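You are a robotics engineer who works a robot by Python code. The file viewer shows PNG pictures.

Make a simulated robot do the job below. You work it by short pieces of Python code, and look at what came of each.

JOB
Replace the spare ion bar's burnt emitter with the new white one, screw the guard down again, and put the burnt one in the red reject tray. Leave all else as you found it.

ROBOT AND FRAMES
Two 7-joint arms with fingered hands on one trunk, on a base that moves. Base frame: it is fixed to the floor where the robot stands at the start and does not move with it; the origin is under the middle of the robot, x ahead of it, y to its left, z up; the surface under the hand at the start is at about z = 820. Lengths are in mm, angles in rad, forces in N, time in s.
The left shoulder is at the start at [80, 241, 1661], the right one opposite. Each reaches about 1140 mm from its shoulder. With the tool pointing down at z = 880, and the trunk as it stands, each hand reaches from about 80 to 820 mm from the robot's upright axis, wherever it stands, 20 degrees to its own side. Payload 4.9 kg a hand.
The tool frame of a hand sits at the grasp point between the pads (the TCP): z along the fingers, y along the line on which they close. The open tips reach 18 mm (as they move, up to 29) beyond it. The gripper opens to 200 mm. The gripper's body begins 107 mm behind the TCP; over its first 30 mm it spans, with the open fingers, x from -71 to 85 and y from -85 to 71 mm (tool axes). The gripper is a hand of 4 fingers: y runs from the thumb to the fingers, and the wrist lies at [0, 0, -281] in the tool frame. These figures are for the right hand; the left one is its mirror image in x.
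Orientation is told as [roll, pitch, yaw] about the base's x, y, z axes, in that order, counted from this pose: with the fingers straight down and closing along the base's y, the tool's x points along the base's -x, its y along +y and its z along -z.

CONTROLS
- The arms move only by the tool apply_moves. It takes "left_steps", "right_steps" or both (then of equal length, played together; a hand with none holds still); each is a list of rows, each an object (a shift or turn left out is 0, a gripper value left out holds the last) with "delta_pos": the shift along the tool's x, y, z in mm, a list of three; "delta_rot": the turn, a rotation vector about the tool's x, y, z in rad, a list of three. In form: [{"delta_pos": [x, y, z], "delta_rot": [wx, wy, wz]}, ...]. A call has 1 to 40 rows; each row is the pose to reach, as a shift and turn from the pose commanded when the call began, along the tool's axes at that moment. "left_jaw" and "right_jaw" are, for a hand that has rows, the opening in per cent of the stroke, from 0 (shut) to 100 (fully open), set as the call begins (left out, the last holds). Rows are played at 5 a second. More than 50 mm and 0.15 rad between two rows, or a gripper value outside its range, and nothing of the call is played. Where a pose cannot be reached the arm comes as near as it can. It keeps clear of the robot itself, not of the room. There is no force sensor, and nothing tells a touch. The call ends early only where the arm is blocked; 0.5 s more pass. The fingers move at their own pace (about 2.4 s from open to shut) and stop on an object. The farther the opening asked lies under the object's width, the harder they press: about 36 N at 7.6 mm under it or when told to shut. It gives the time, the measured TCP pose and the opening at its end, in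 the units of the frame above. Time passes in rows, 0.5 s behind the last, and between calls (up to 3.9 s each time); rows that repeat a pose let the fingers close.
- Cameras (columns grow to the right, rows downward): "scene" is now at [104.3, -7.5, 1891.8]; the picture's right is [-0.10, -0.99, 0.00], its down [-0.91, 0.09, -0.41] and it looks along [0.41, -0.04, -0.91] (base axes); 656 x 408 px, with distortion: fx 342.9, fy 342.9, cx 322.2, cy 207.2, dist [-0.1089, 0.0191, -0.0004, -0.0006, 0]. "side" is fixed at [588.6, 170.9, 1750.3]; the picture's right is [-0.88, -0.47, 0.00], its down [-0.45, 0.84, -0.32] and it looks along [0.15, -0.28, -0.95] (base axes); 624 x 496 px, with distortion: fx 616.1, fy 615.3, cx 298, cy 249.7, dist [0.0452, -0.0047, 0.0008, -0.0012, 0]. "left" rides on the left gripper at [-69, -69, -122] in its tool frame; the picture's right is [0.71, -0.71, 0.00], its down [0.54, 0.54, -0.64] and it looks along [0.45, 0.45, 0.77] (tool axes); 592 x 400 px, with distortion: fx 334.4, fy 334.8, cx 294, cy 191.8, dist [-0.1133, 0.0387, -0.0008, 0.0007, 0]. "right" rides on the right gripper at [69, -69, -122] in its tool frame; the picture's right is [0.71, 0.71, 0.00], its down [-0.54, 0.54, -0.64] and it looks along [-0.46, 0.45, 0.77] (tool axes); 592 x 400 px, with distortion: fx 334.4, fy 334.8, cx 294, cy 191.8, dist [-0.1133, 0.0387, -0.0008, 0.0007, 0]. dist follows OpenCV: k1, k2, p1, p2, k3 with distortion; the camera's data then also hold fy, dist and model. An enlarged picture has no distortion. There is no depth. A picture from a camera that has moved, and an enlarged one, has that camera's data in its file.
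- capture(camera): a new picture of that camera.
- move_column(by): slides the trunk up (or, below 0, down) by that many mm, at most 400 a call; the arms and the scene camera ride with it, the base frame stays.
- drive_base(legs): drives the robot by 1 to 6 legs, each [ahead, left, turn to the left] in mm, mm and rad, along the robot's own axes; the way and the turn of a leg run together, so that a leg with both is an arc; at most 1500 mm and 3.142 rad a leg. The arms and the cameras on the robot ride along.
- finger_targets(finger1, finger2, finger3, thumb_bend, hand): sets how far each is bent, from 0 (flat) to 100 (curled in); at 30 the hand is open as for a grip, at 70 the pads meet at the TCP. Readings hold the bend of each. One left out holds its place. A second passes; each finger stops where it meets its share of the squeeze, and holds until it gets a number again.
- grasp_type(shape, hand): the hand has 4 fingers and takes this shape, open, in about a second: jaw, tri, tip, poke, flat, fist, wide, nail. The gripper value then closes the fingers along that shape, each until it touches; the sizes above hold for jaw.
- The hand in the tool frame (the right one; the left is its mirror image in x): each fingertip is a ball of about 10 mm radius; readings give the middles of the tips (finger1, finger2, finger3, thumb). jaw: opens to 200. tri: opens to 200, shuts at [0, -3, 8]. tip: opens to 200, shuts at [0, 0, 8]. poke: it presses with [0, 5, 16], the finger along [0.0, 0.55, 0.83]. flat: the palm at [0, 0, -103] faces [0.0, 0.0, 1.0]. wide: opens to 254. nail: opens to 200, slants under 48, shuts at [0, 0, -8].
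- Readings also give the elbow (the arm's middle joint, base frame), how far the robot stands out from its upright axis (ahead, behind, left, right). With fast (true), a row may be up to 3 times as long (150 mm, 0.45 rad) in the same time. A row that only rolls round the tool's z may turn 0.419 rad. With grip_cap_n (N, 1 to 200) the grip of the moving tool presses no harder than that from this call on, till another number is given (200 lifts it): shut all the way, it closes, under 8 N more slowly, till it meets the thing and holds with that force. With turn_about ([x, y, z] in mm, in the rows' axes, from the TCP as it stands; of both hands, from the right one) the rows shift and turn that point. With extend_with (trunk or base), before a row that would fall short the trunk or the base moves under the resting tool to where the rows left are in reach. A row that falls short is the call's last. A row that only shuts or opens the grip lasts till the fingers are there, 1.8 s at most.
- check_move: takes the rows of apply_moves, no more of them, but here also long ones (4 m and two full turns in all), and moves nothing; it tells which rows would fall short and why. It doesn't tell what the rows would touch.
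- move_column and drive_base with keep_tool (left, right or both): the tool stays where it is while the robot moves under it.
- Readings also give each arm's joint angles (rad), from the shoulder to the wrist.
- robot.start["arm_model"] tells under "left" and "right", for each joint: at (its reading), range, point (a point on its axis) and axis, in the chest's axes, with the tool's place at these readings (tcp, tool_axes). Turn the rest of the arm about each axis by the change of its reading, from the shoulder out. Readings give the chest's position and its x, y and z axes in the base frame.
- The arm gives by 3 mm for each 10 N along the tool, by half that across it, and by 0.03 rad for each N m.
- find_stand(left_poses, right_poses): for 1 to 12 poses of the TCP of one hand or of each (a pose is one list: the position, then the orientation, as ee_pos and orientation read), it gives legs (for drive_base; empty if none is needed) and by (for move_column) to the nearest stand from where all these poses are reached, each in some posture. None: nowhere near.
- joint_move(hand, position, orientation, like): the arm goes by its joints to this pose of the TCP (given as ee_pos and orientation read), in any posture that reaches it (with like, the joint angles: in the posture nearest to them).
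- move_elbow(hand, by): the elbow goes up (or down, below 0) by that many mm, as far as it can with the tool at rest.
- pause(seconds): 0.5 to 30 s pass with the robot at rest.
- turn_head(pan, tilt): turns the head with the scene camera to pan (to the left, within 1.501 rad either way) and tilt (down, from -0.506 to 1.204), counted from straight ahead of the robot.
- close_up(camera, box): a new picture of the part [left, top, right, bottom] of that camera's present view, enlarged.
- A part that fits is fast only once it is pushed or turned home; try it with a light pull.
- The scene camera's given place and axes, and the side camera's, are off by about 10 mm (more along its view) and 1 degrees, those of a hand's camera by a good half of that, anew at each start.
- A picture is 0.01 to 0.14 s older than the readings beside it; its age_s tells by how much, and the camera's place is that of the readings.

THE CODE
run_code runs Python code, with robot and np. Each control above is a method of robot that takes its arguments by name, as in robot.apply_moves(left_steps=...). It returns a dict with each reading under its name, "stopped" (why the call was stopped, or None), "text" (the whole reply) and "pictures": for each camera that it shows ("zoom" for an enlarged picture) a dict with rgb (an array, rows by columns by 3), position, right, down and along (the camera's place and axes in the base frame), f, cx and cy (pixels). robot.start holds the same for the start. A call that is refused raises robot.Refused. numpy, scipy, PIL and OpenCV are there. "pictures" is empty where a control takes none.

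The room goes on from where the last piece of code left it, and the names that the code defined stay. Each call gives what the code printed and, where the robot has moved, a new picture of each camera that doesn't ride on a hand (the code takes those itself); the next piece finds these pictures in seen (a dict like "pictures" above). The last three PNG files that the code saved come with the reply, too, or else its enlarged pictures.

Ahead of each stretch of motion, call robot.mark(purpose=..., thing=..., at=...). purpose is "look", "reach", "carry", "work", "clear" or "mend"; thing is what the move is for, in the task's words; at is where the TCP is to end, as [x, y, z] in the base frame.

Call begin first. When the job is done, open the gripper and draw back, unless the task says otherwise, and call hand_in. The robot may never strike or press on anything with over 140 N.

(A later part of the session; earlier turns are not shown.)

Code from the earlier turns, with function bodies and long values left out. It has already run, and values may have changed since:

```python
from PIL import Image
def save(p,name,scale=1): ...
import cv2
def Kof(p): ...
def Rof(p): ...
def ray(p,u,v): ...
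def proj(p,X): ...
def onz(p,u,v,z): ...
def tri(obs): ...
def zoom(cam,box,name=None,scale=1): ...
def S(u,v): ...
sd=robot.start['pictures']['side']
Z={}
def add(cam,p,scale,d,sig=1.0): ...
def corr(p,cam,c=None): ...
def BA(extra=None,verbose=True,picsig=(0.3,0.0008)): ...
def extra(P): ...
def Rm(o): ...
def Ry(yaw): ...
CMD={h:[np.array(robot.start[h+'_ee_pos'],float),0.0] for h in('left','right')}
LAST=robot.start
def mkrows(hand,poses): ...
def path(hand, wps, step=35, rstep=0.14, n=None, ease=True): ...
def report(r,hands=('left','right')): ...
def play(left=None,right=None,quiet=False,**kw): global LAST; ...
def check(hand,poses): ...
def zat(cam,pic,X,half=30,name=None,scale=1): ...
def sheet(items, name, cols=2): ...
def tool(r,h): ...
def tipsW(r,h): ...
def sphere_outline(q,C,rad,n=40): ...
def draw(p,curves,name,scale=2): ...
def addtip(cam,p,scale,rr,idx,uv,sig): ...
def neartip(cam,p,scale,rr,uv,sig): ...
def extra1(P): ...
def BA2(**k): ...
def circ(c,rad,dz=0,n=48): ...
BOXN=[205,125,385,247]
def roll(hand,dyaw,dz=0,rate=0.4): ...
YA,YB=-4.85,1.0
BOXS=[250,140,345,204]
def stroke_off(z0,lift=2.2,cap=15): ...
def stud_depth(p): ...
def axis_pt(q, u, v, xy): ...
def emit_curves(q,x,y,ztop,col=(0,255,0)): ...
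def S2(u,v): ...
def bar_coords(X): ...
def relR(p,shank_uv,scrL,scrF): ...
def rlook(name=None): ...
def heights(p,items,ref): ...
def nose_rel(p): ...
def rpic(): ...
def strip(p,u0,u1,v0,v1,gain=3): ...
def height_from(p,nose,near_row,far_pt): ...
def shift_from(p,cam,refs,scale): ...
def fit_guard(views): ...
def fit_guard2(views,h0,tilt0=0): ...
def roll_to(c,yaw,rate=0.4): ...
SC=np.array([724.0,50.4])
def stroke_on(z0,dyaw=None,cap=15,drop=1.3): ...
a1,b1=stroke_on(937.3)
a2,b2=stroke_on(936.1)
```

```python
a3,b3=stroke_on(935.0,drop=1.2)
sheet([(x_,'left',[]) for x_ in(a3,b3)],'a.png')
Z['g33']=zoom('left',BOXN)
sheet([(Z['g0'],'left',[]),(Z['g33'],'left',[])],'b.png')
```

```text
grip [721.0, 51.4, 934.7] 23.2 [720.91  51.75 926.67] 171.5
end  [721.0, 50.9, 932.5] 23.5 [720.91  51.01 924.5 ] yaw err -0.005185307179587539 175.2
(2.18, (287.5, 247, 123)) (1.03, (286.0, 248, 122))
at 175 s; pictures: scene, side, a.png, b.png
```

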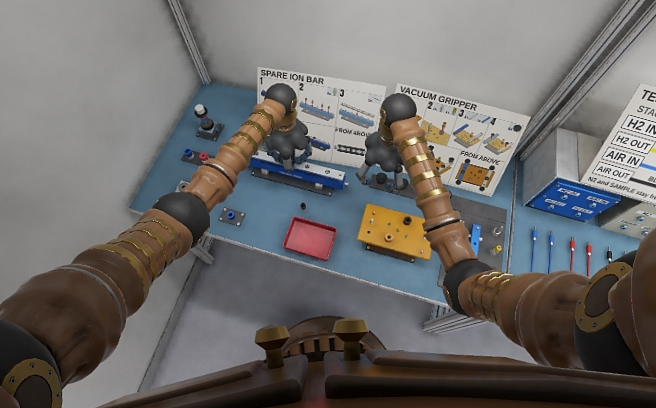

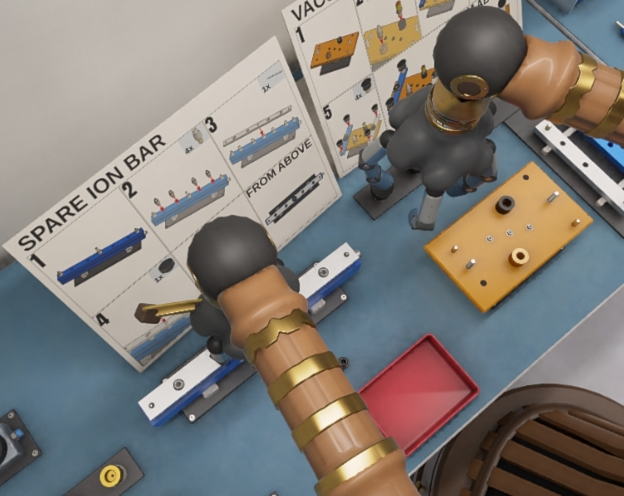

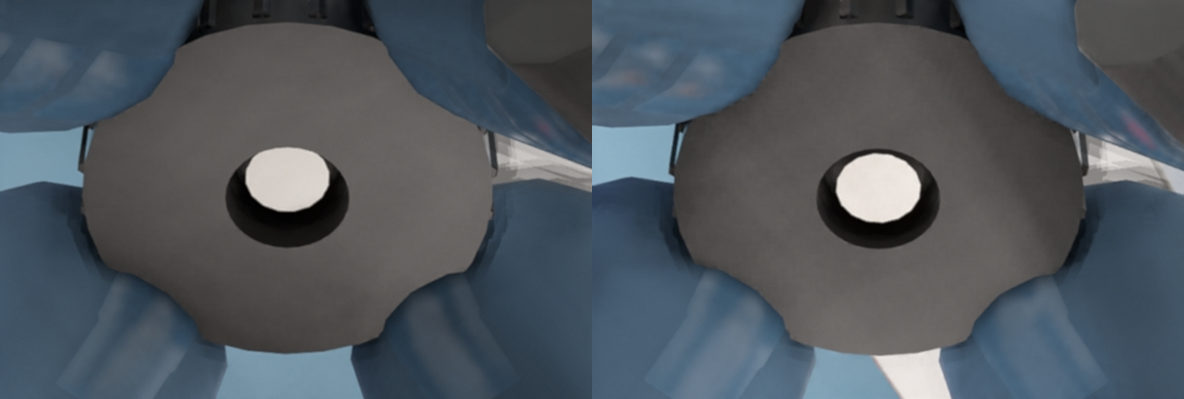

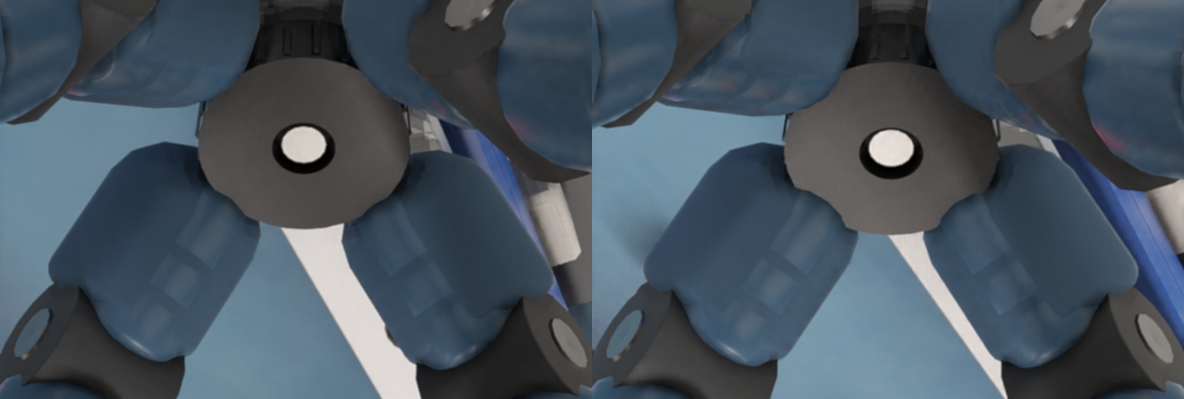

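```python
def hole_off(p):
    g=cv2.resize(np.asarray(p['rgb']).astype(np.float32).mean(2),None,fx=4,fy=4,interpolation=cv2.INTER_CUBIC)
    q=corr(p,'left'); H,W=g.shape
    k=p['f']/1100; c=proj(q,np.array(LAST['left_ee_pos'])+[0,0,-4.3])[0] if False else None
    br=(g>190).astype(np.uint8); n,lab,st,cen=cv2.connectedComponentsWithStats(br)
    cand=[i for i in range(1,n) if 0.7<st[i,4]/(np.pi*22*18*16*k*k)<1.4 and abs(cen[i,0]-W/2)<W*0.1]
    i=cand[0]; u,v=cen[i]; R_=int(45*4*k); u0,v0=int(u)-R_,int(v)-R_
    sub=g[v0:v0+2*R_,u0:u0+2*R_]; med=np.median(sub[[0,-1]])
    m=((sub<0.6*med)|(sub>1.3*med)).astype(np.uint8); m=cv2.morphologyEx(m,cv2.MORPH_CLOSE,np.ones((15,15)))
    cs=max(cv2.findContours(m,cv2.RETR_EXTERNAL,cv2.CHAIN_APPROX_NONE)[0],key=len); (eu,ev),_,_=cv2.fitEllipse(cs)
    return round(float((ev+v0-v)/4/k/4.6),3)
print('stud depth at start',hole_off(Z['g0']),'now',hole_off(Z['g33']),hole_off(b3))
Y4=-2.2; c=np.r_[SC,934.0]; p,y=CMD['left']
play(left=[(p,y)]*2+roll_to(c,Y4),left_jaw=21,quiet=True)
r=play(left=[(c,Y4)],left_jaw=0,grip_cap_n=28)
BOXT=[250,125,345,204]
ims=[zoom('left',BOXT)]
def snug(d):
    p,y=CMD['left']; n=max(1,int(round(d/0.2)))
    r=play(left=[(p,y-d*(i+1)/n) for i in range(n)],quiet=True)
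    z=zoom('left',BOXT); ims.append(z)
    try: h=hole_off(z)
    except Exception as e: h=None
    t=np.array(r['left_fingertips']); tw=np.mean((t[:,0]*0+np.array([-t[0,1]/t[0,0]*-1,-t[1,0]/t[1,1],t[2,1]/t[2,0],-t[3,0]/t[3,1]])))
    print('yaw',round(CMD['left'][1],2),'lag',round((r['left_orientation'][2]-CMD['left'][1]+np.pi)%(2*np.pi)-np.pi,3),'finger twist',round(tw,3),'depth',h,'open',r['left_opening'],r['stopped'])
    return r
r=snug(0.8)
sheet([(x_,'left',[]) for x_ in ims],'a.png')
```

```text
stud depth at start 0.851 now 1.224 1.25
t 180.1 stopped None
left pos [720.9, 50.5, 935.5] err [-3.1  0.1  1.5] ori [0.004, -0.002, -2.202] cmdyaw -2.2 open 22.6
   tips [[-21.0, 1.0, 7.7], [1.2, 21.0, 6.8], [20.5, 0.1, 7.7], [0.3, -19.0, 7.8]] bend [66.0, 66.0, 66.0, 66.0]
   q [-0.12, 0.52, -0.309, 0.986, 0.154, -1.48, -0.253] elbow [332.0, 194.9, 1292.0]
yaw -3.0 lag 0.003 finger twist -0.031 depth 0.36 open 22.6 None
at 181 s; pictures: scene, side, a.png
```

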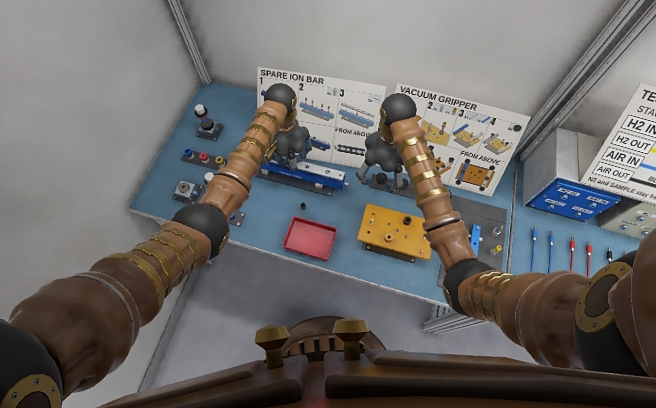

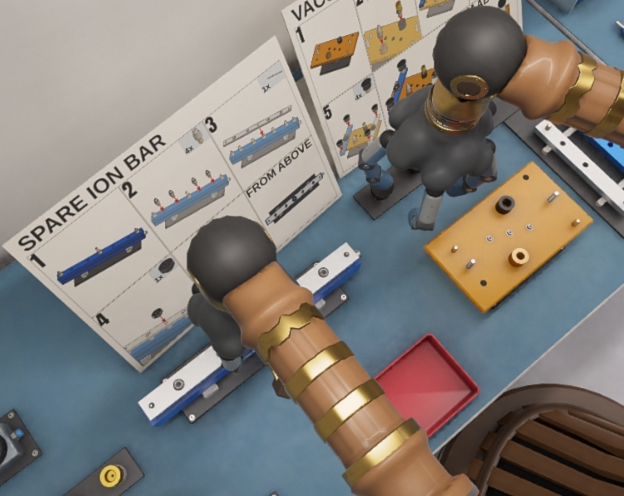

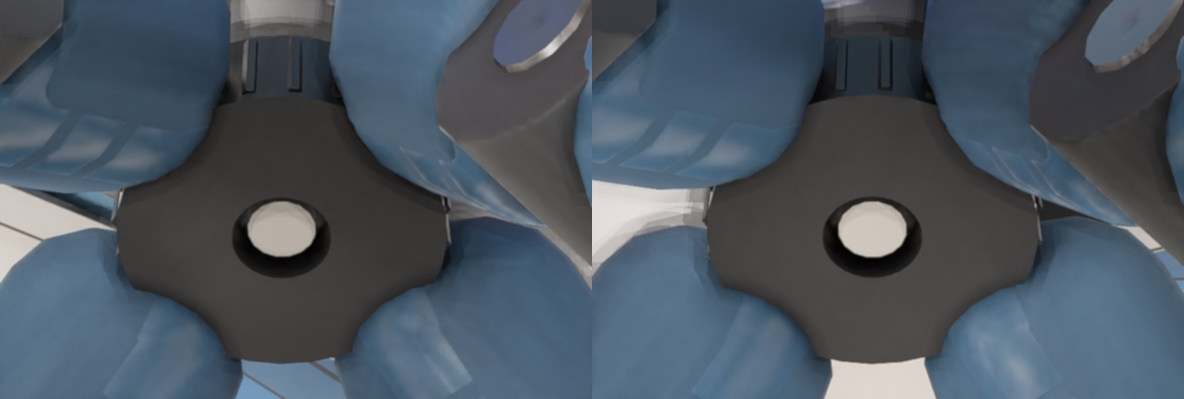

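```python
r=snug(0.8); r=snug(0.4)
sheet([(x_,'left',[]) for x_ in ims[-4:]],'a.png'); print(r['left_fingertips'])
```

```text
yaw -3.8 lag -0.004 finger twist -0.02 depth None open 22.6 None
yaw -4.2 lag 0.001 finger twist -0.019 depth 0.915 open 22.7 None
[[-19.9, 0.4, 7.5], [1.2, 21.0, 6.8], [20.5, 0.1, 7.7], [-0.1, -20.0, 8.1]]
at 183 s; pictures: scene, side, a.png
```

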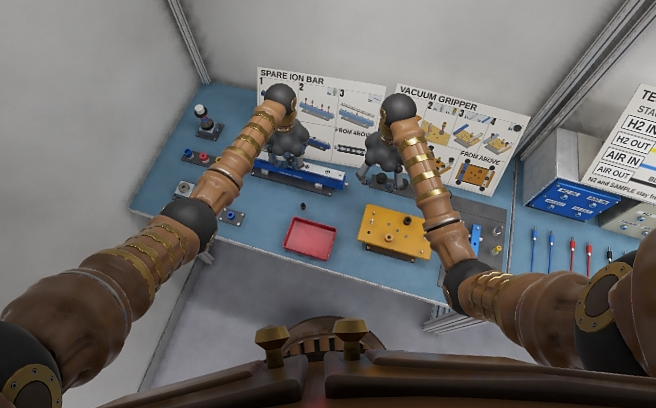

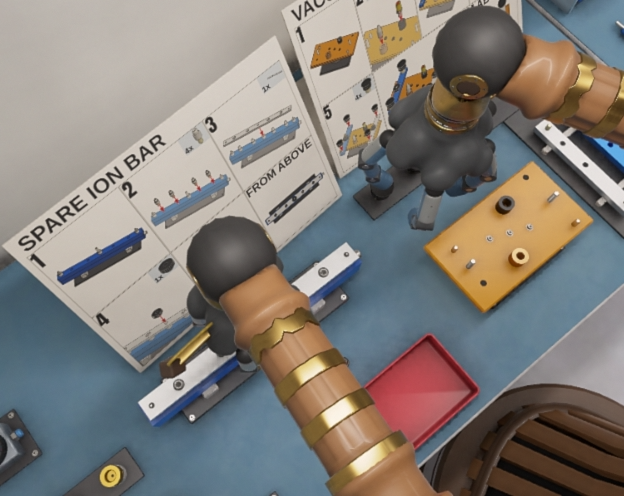

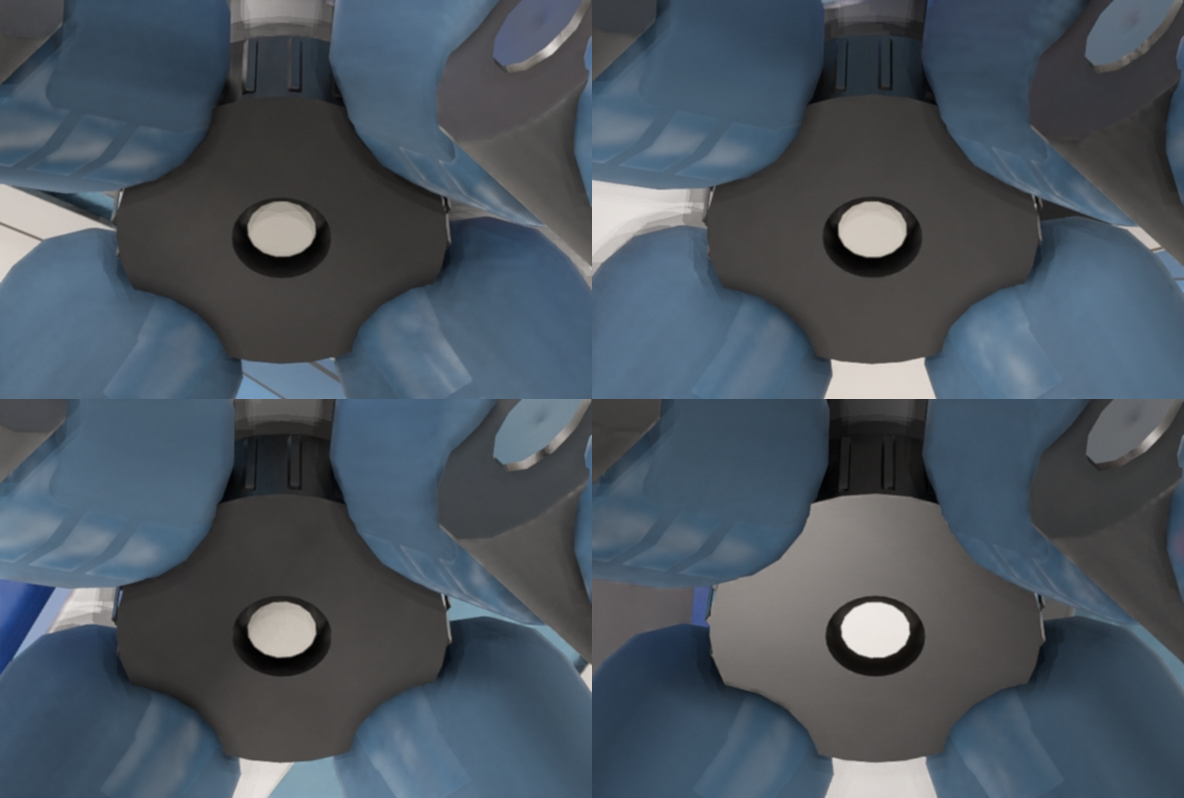

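```python
r=snug(0.4); print(r['left_fingertips'])
sheet([(x_,'left',[]) for x_ in ims[-2:]],'a.png')
```

```text
yaw -4.6 lag -0.0 finger twist -0.019 depth 0.806 open 22.7 None
[[-19.9, 0.4, 7.5], [1.2, 21.0, 6.8], [20.5, 0.1, 7.7], [-0.1, -20.0, 8.1]]
at 184 s; pictures: scene, side, a.png
```

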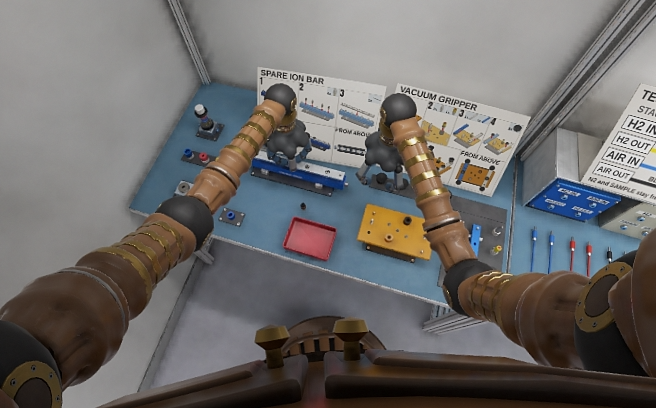

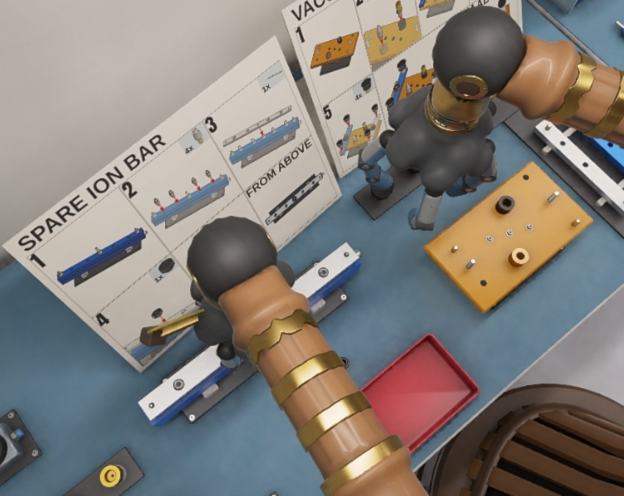

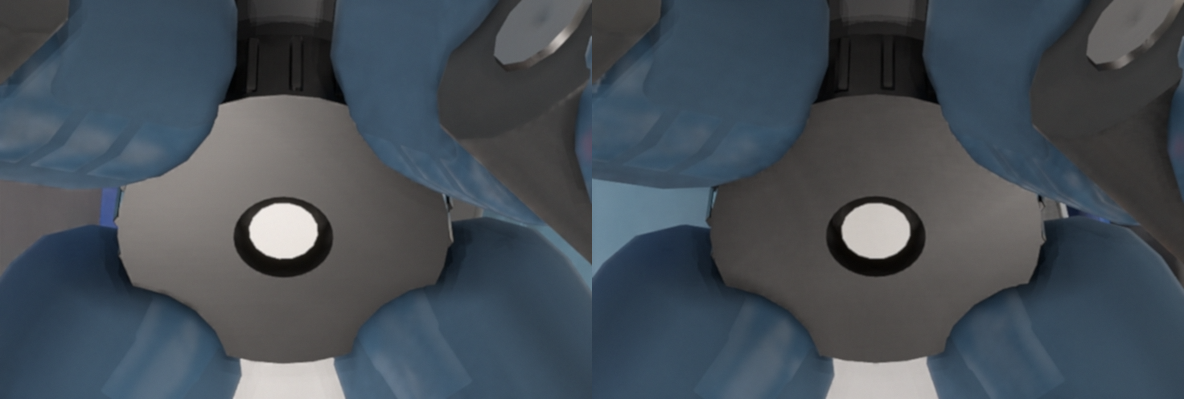

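```python
r=snug(0.38); print(r['left_fingertips'],r['left_joint angles'])
sheet([(x_,'left',[]) for x_ in ims[-2:]],'a.png')
```

```text
yaw -4.98 lag -0.001 finger twist -0.035 depth None open 22.7 None
[[-19.8, 1.2, 7.5], [1.2, 21.0, 6.8], [21.1, -1.0, 7.7], [0.5, -19.3, 7.1]] [0.129, 0.62, -0.853, 0.969, 0.454, -1.419, -2.859]
at 185 s; pictures: scene, side, a.png
```

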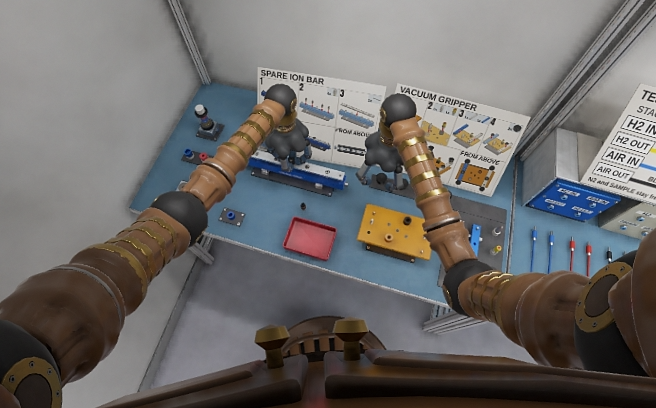

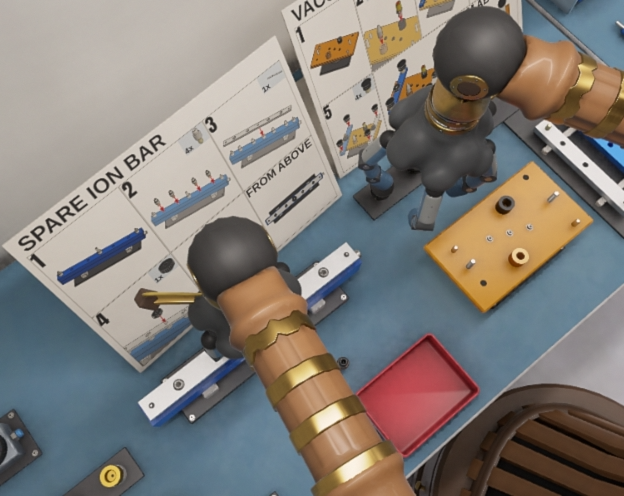

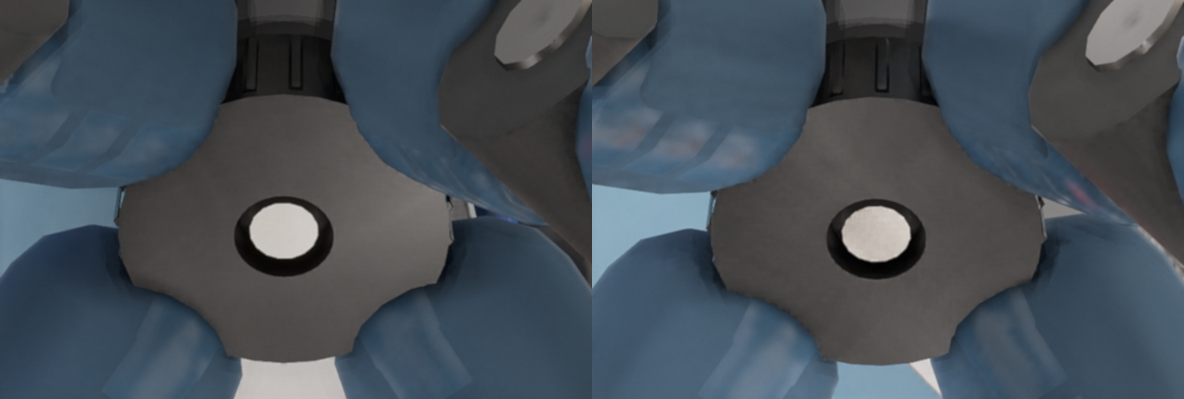

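```python
Y5=-3.7; c=np.r_[SC,934.0]; p,y=CMD['left']
play(left=[(p,y)]*2+roll_to(c,Y5),left_jaw=21,quiet=True)
r=play(left=[(c,Y5)],left_jaw=0,grip_cap_n=28)
ims=[zoom('left',BOXT)]
r=snug(0.15); print(r['left_fingertips'])
sheet([(x_,'left',[]) for x_ in ims],'a.png')
```

```text
t 189.9 stopped None
left pos [720.7, 52.3, 933.7] err [-3.3  1.9 -0.3] ori [0.002, -0.002, 2.584] cmdyaw 2.583 open 25.0
   tips [[-20.0, -0.6, 8.0], [-0.5, 22.6, 8.5], [21.9, -0.9, 8.3], [-0.2, -20.5, 7.4]] bend [66.0, 65.0, 66.0, 65.0]
   q [0.024, 0.564, -0.602, 0.976, 0.311, -1.459, -1.662] elbow [349.9, 223.5, 1301.7]
yaw -3.85 lag -0.002 finger twist -0.076 depth None open 25.6 None
[[-20.7, 2.3, 7.5], [2.3, 20.2, 8.5], [21.1, -2.3, 7.3], [0.6, -19.9, 5.9]]
at 191 s; pictures: scene, side, a.png
```

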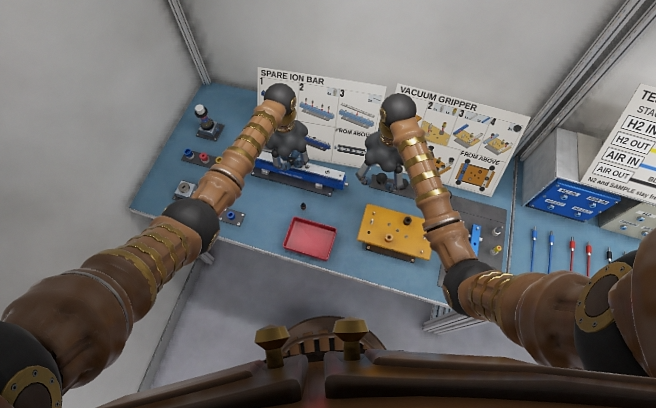

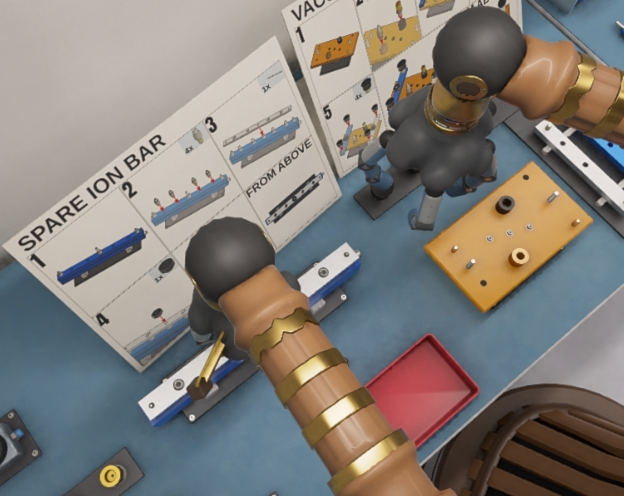

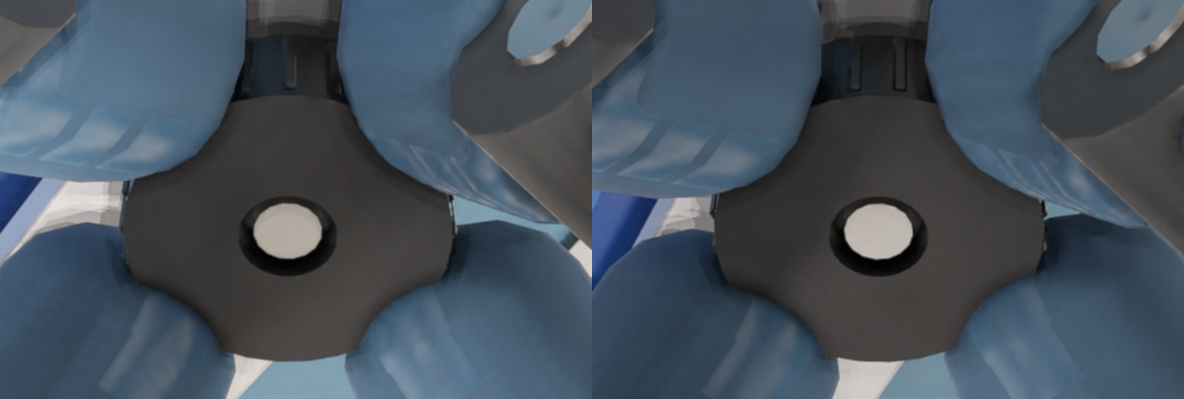

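```python
r=snug(0.2); print(r['left_fingertips'],r['left_ee_pos'])
sheet([(x_,'left',[]) for x_ in ims[-2:]],'a.png')
```

```text
yaw -4.05 lag -0.002 finger twist -0.108 depth 0.786 open 25.6 None
[[-18.8, 3.4, 8.0], [3.3, 20.9, 7.3], [21.1, -2.6, 7.1], [0.6, -19.9, 5.9]] [722.3, 51.1, 933.9]
at 191 s; pictures: scene, side, a.png
```

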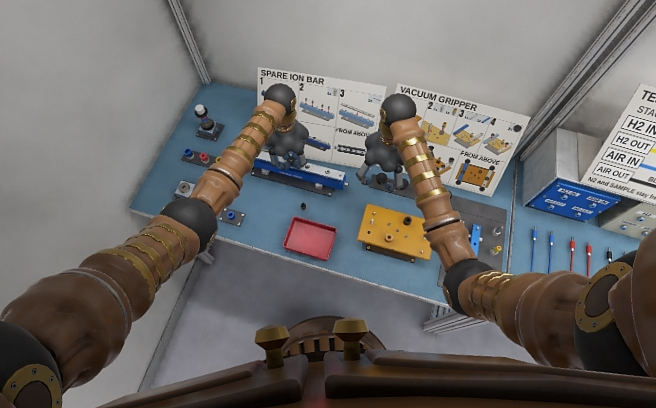

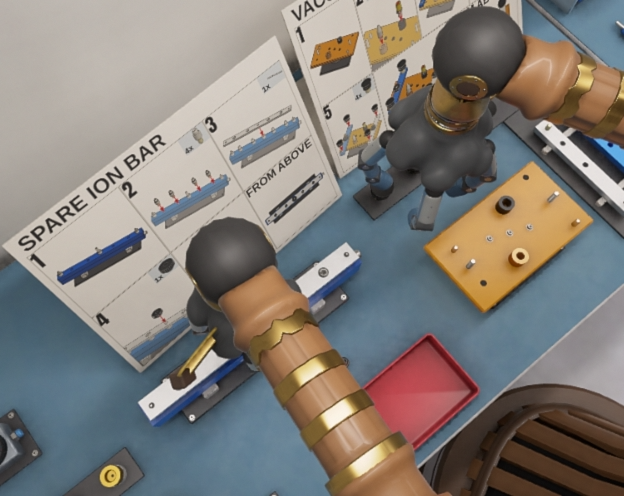

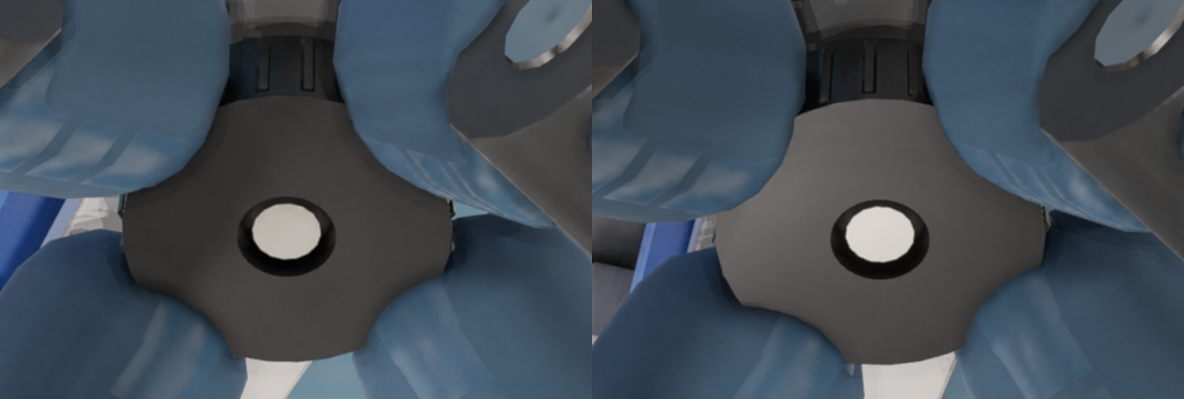

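```python
robot.mark(purpose='clear',thing='knurled nut',at=[721,51,965])
p,y=CMD['left']
play(left=[(p,y)],left_jaw=21,quiet=True)
robot.mark(purpose='reach',thing='burnt emitter',at=[591.5,24.5,856])
BY=np.radians(22.4-270)
pl=[(p+[0,0,dz],y) for dz in (6,18)]
sv=CMD['left']; CMD['left']=list(pl[-1]); pl+=path('left',[([690,43,962],-4.15),([615,28,945],BY),([594.5,23.8,905],BY)],step=26,ease=False); CMD['left']=sv
pl+=[(np.array([594.5,23.8,z]),BY) for z in(893,886)]
r=play(left=pl)
Z['l34']=zoom('left',[215,80,385,240]); q=corr(Z['l34'],'left'); draw(Z['l34'],emit_curves(q,591.5,24.5,861.5),'a.png')
Z['c_34']=zoom('scene',[280,150,360,200],'b.png',1.5)
Z['s_34']=zoom('side',[205,280,309,363],'c.png',1.5)
```

```text
t 195.2 stopped None
left pos [592.7, 24.1, 886.3] err [-1.8  0.3  0.3] ori [0.001, 0.0, 1.959] cmdyaw 1.962 open 41.7
   tips [[-31.0, 0.3, 8.5], [-0.5, 31.4, 8.0], [30.3, -0.6, 7.8], [-0.1, -30.8, 8.0]] bend [62.0, 62.0, 62.0, 62.0]
   q [0.175, 0.295, -0.789, 1.279, 0.208, -1.489, -2.178] elbow [241.8, 240.0, 1241.2]
at 195 s; pictures: scene, side, a.png, b.png, c.png
```

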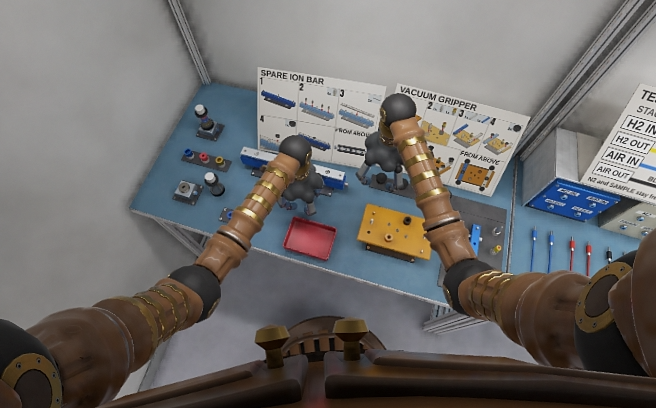

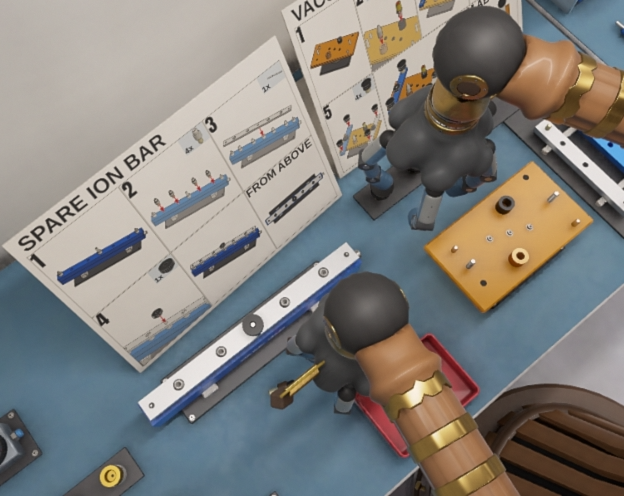

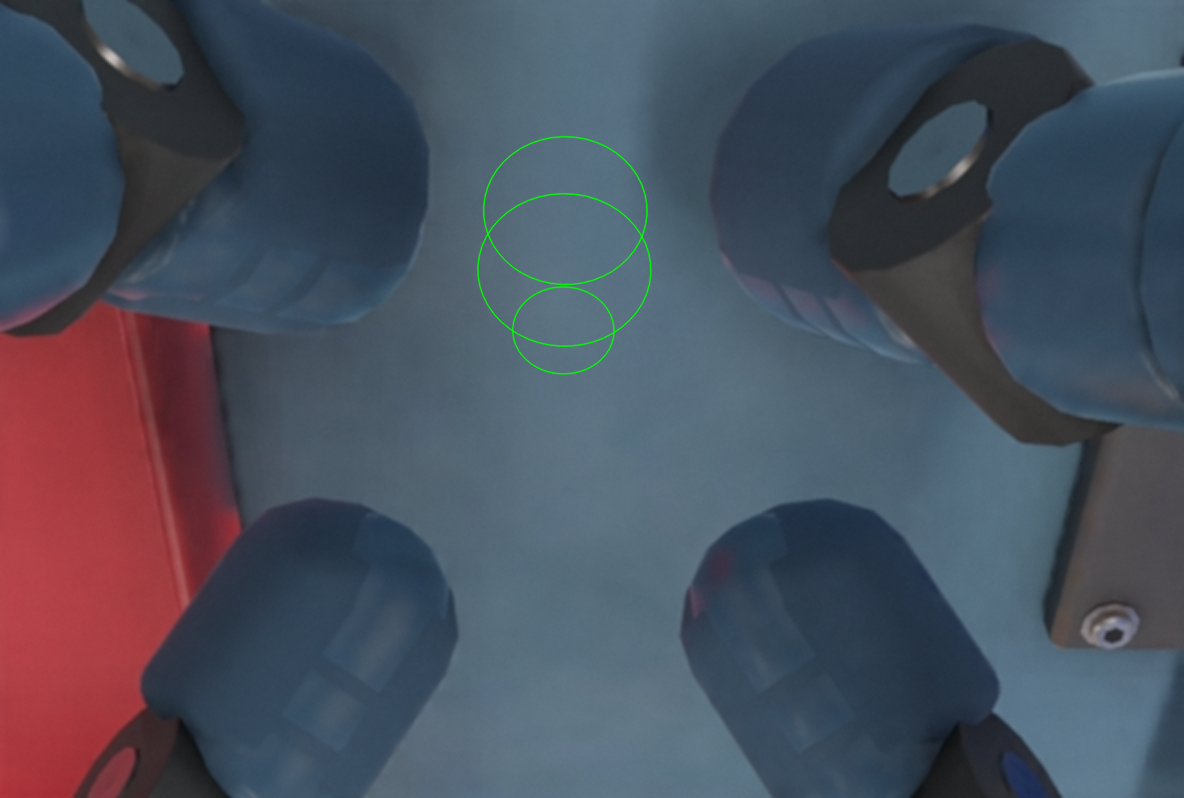

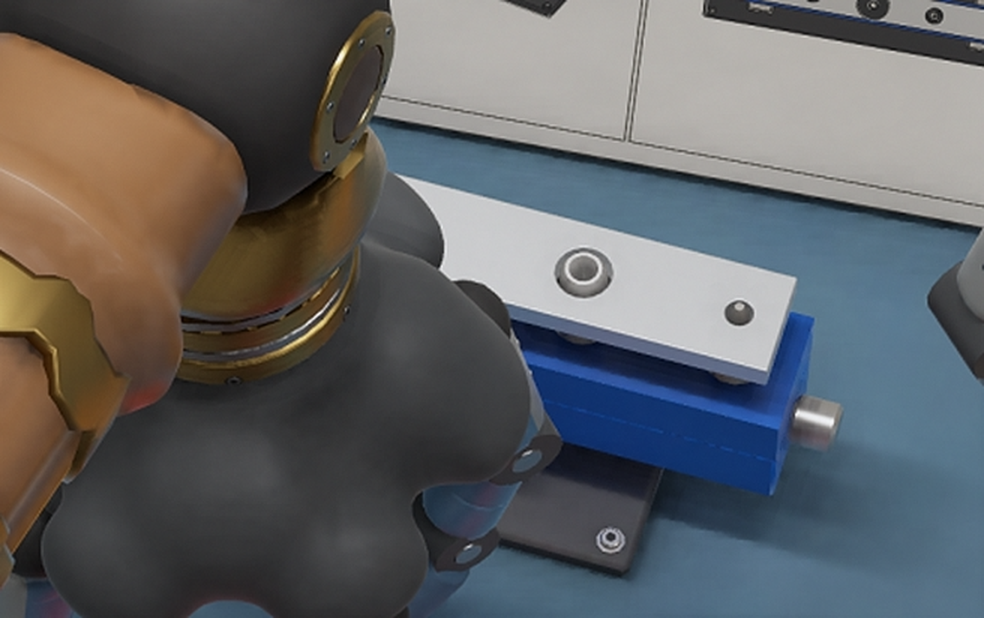

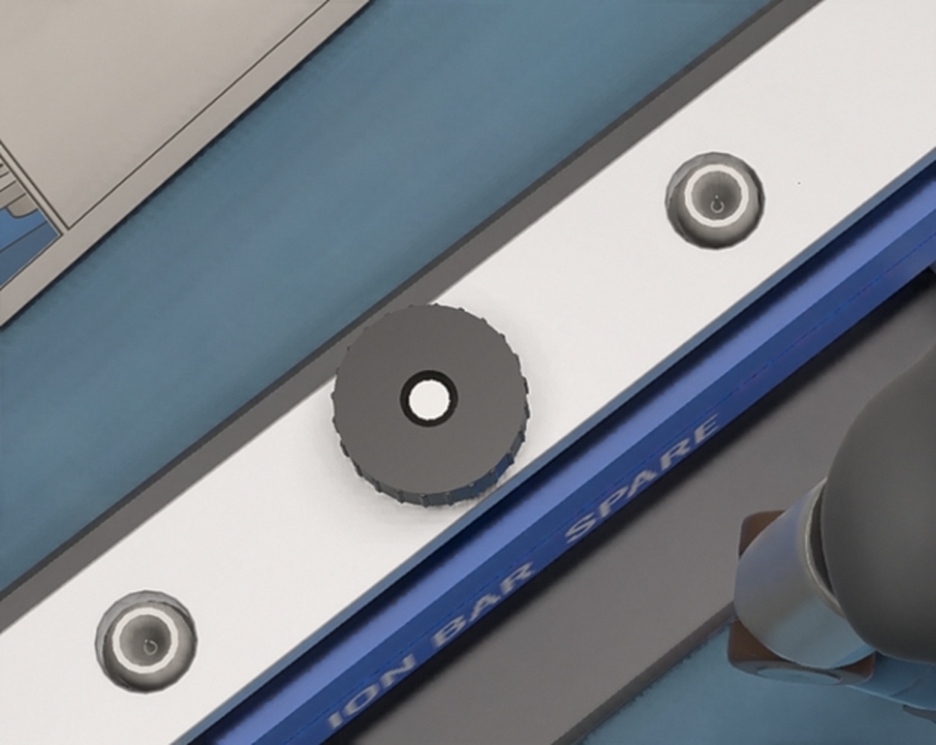

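```python
L35=robot.capture(camera='left')['pictures']['left']; save(L35,'a.png',2)
R35=robot.capture(camera='right')['pictures']['right']; save(R35,'b.png',2)
Z['c_35']=zoom('scene',[255,175,365,265],'c.png',1.5)
```

```text
at 195 s; pictures: a.png, b.png, c.png
```

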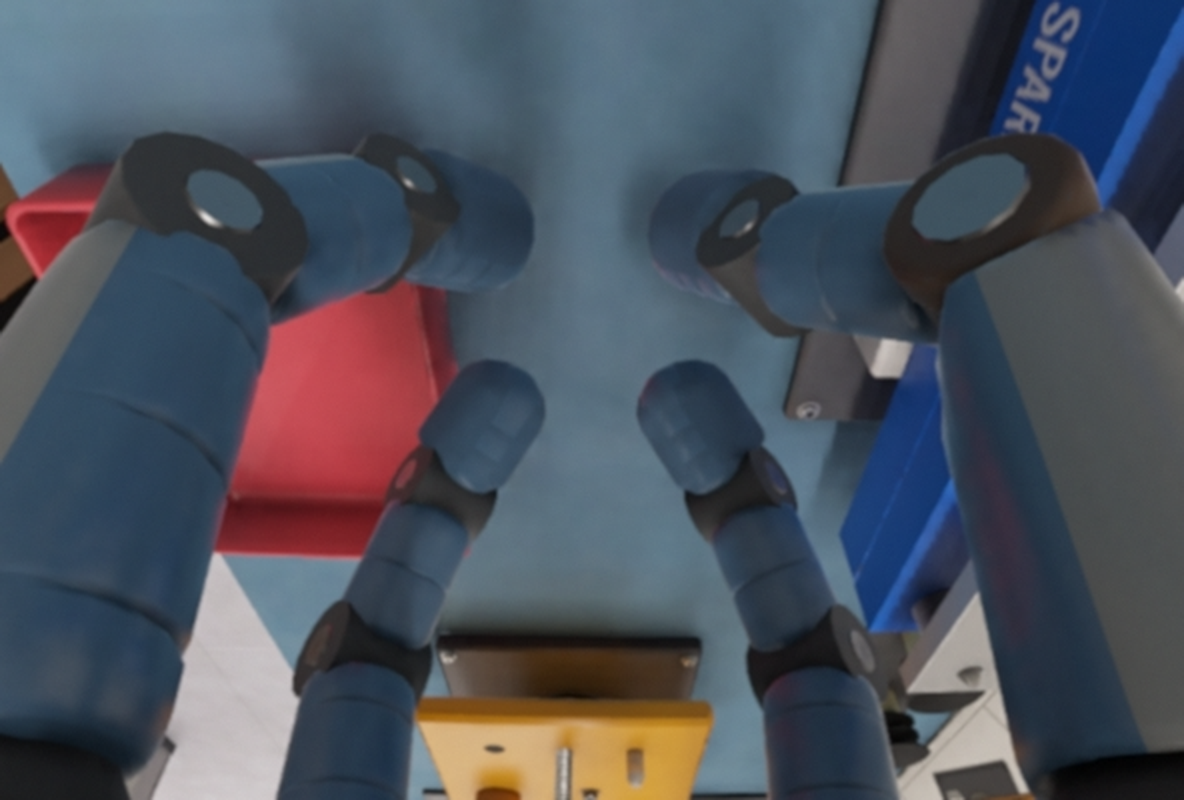

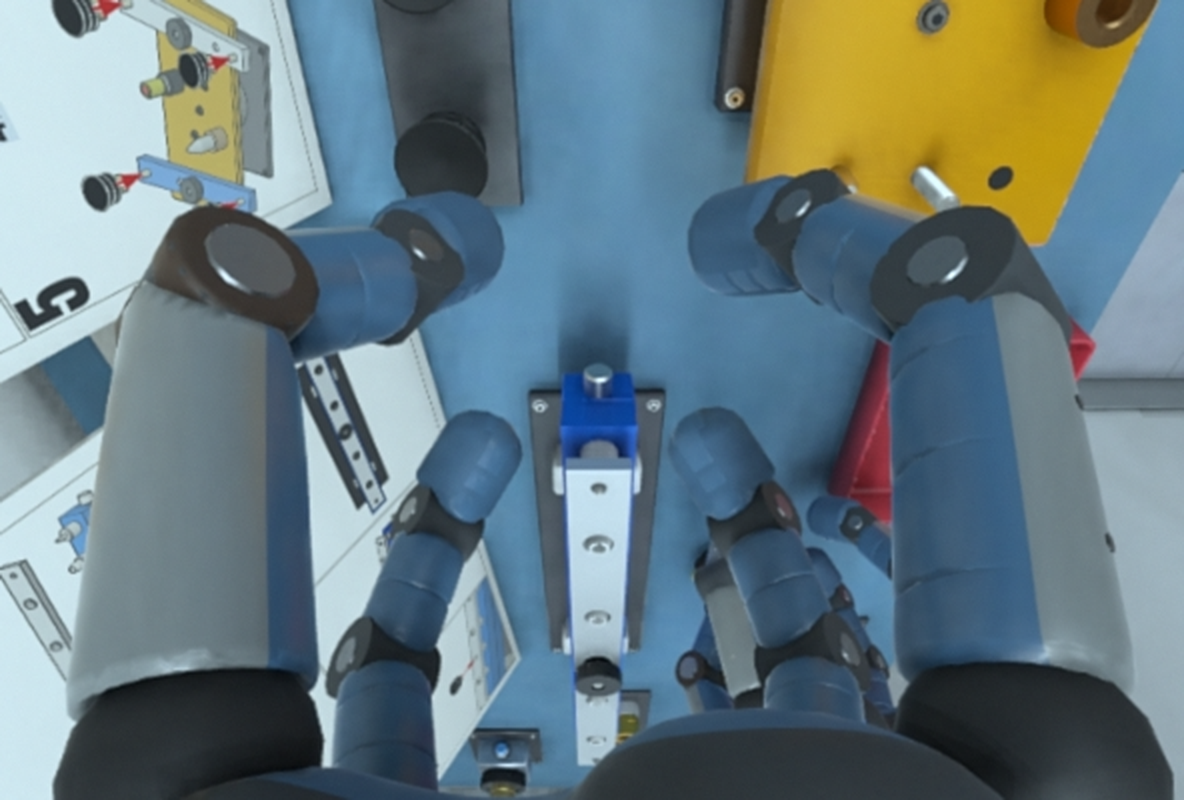

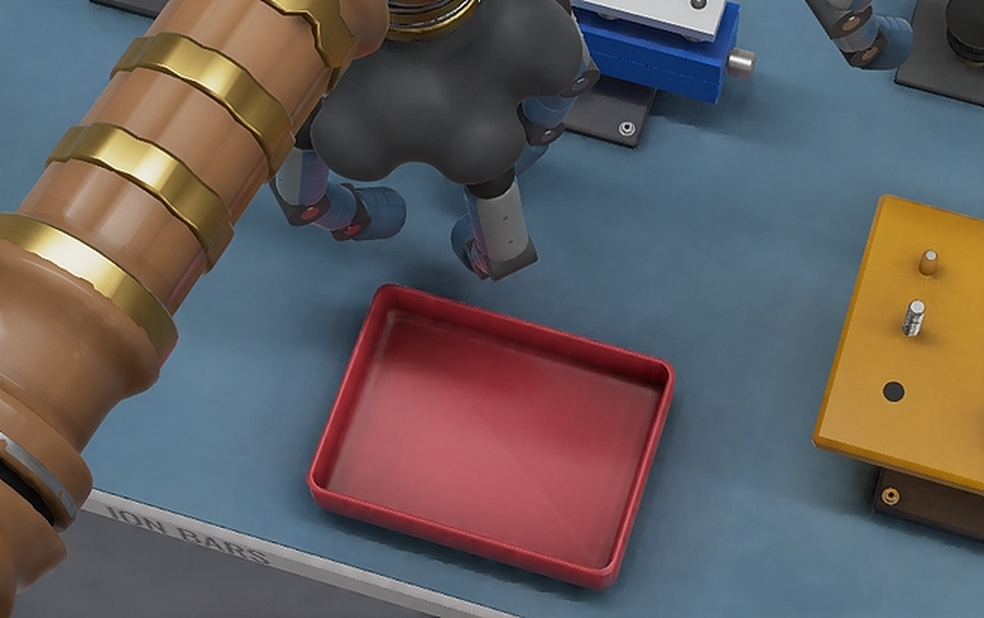

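```python
q=corr(Z['l29'],'left'); print('stood at (l29)',onz(q,*S2(559,766),861.5),onz(q,*S2(561,622),822))
print('side',onz(corr(sd,'side'),342,362,861.5))
q=corr(L35,'left')
for uv in[(650,230),(700,180),(720,290),(790,190),(790,330),(840,190),(530,230),(440,160),(440,290)]: print(uv,onz(q,*S2(*uv),830))
a=np.asarray(L35['rgb']).astype(float); 
z=zoom('left',[290,50,440,190]); b=np.asarray(z['rgb']).astype(float); Image.fromarray(np.clip((b-30)*2.2,0,255).astype(np.uint8)).resize((1184,798)).save('a.png')
zoom('side',[250,310,400,430],'b.png',1.5)
zoom('right',[310,230,420,360],'c.png',1.5)
```

```text
stood at (l29) [593.1   25.39 861.5 ] [592.74  25.47 822.  ]
side [592.78  27.14 861.5 ]
(650, 230) [607.27  18.62 830.  ]
(700, 180) [624.54  27.56 830.  ]
(720, 290) [620.19  -7.68 830.  ]
(790, 190) [646.49  15.92 830.  ]
(790, 330) [636.77 -29.95 830.  ]
(840, 190) [659.33  10.99 830.  ]
(530, 230) [576.19  31.29 830.  ]
(440, 160) [562.95  58.89 830.  ]
(440, 290) [542.71  23.87 830.  ]
at 195 s; pictures: a.png, b.png, c.png
```

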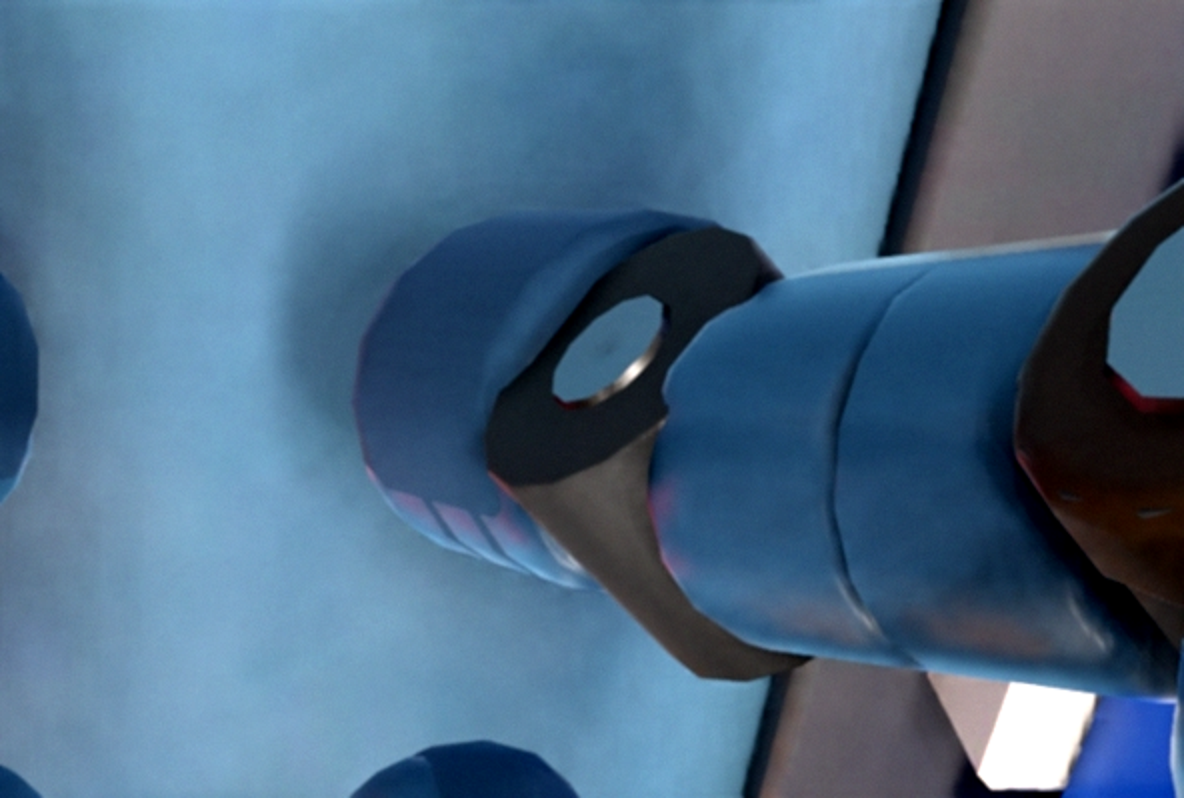

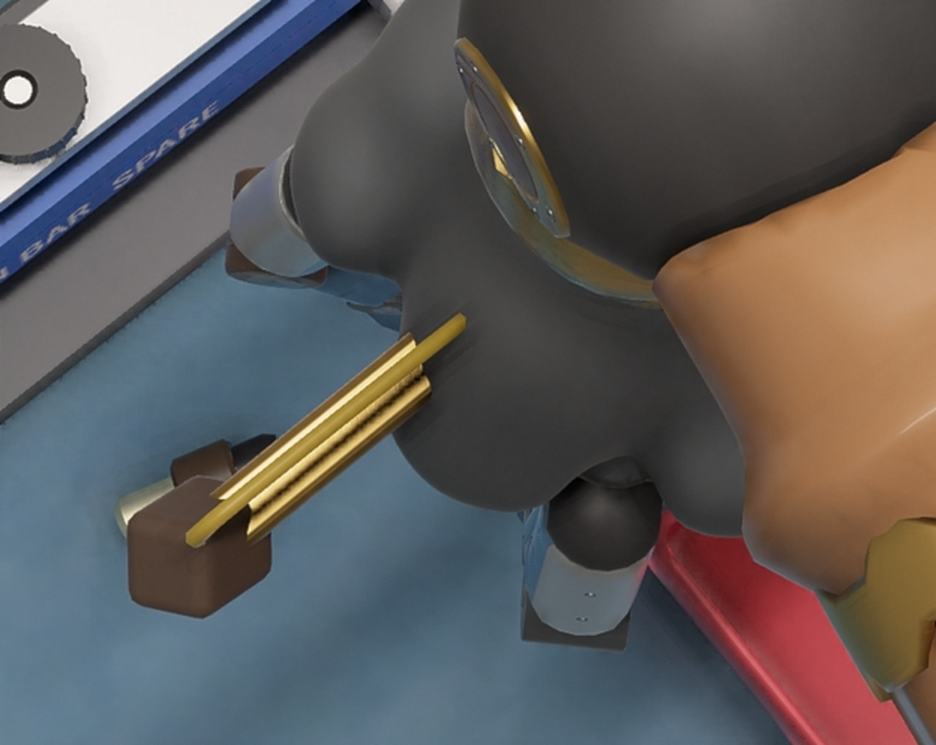

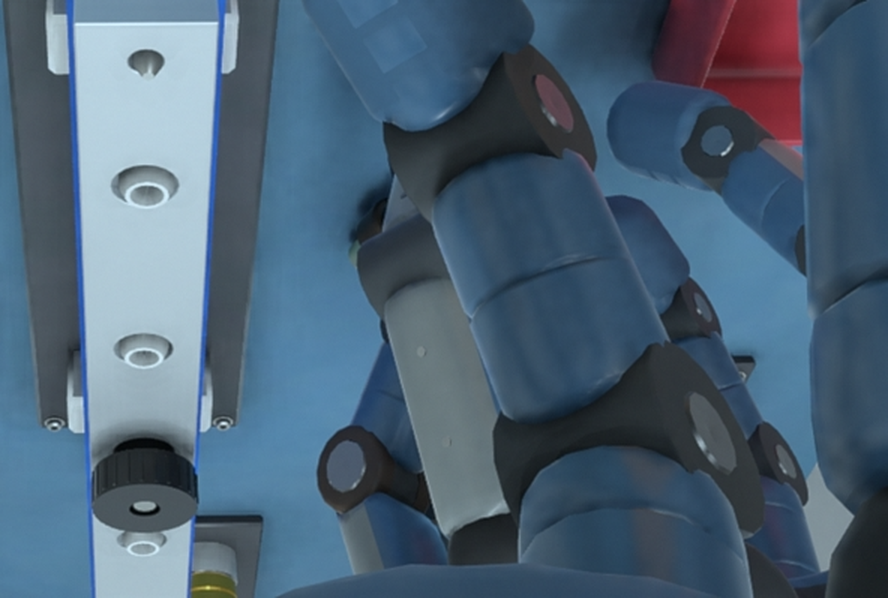

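```python
z=zoom('side',[255,365,315,413]); save(z,'a.png',1.5); Z['s36']=z
zz=zoom('side',[250,310,400,430]); q=corr(zz,'side')
A_=onz(q,*S(122,514),828); B_=onz(q,*S(277,452),832); print(A_,B_,np.linalg.norm(B_-A_),np.degrees(np.arctan2(*(B_-A_)[[1,0]])))
print(bar_coords(A_),bar_coords(B_))
save(z,'a.png',1.5)
```

```text
[665.61 112.27 828.  ] [640.37  82.55 832.  ] 39.195387451673156 -130.35020784139627
[ 89.38 -74.95 -62.  ] [ 52.25 -86.83 -58.  ]
at 195 s; pictures: a.png
```

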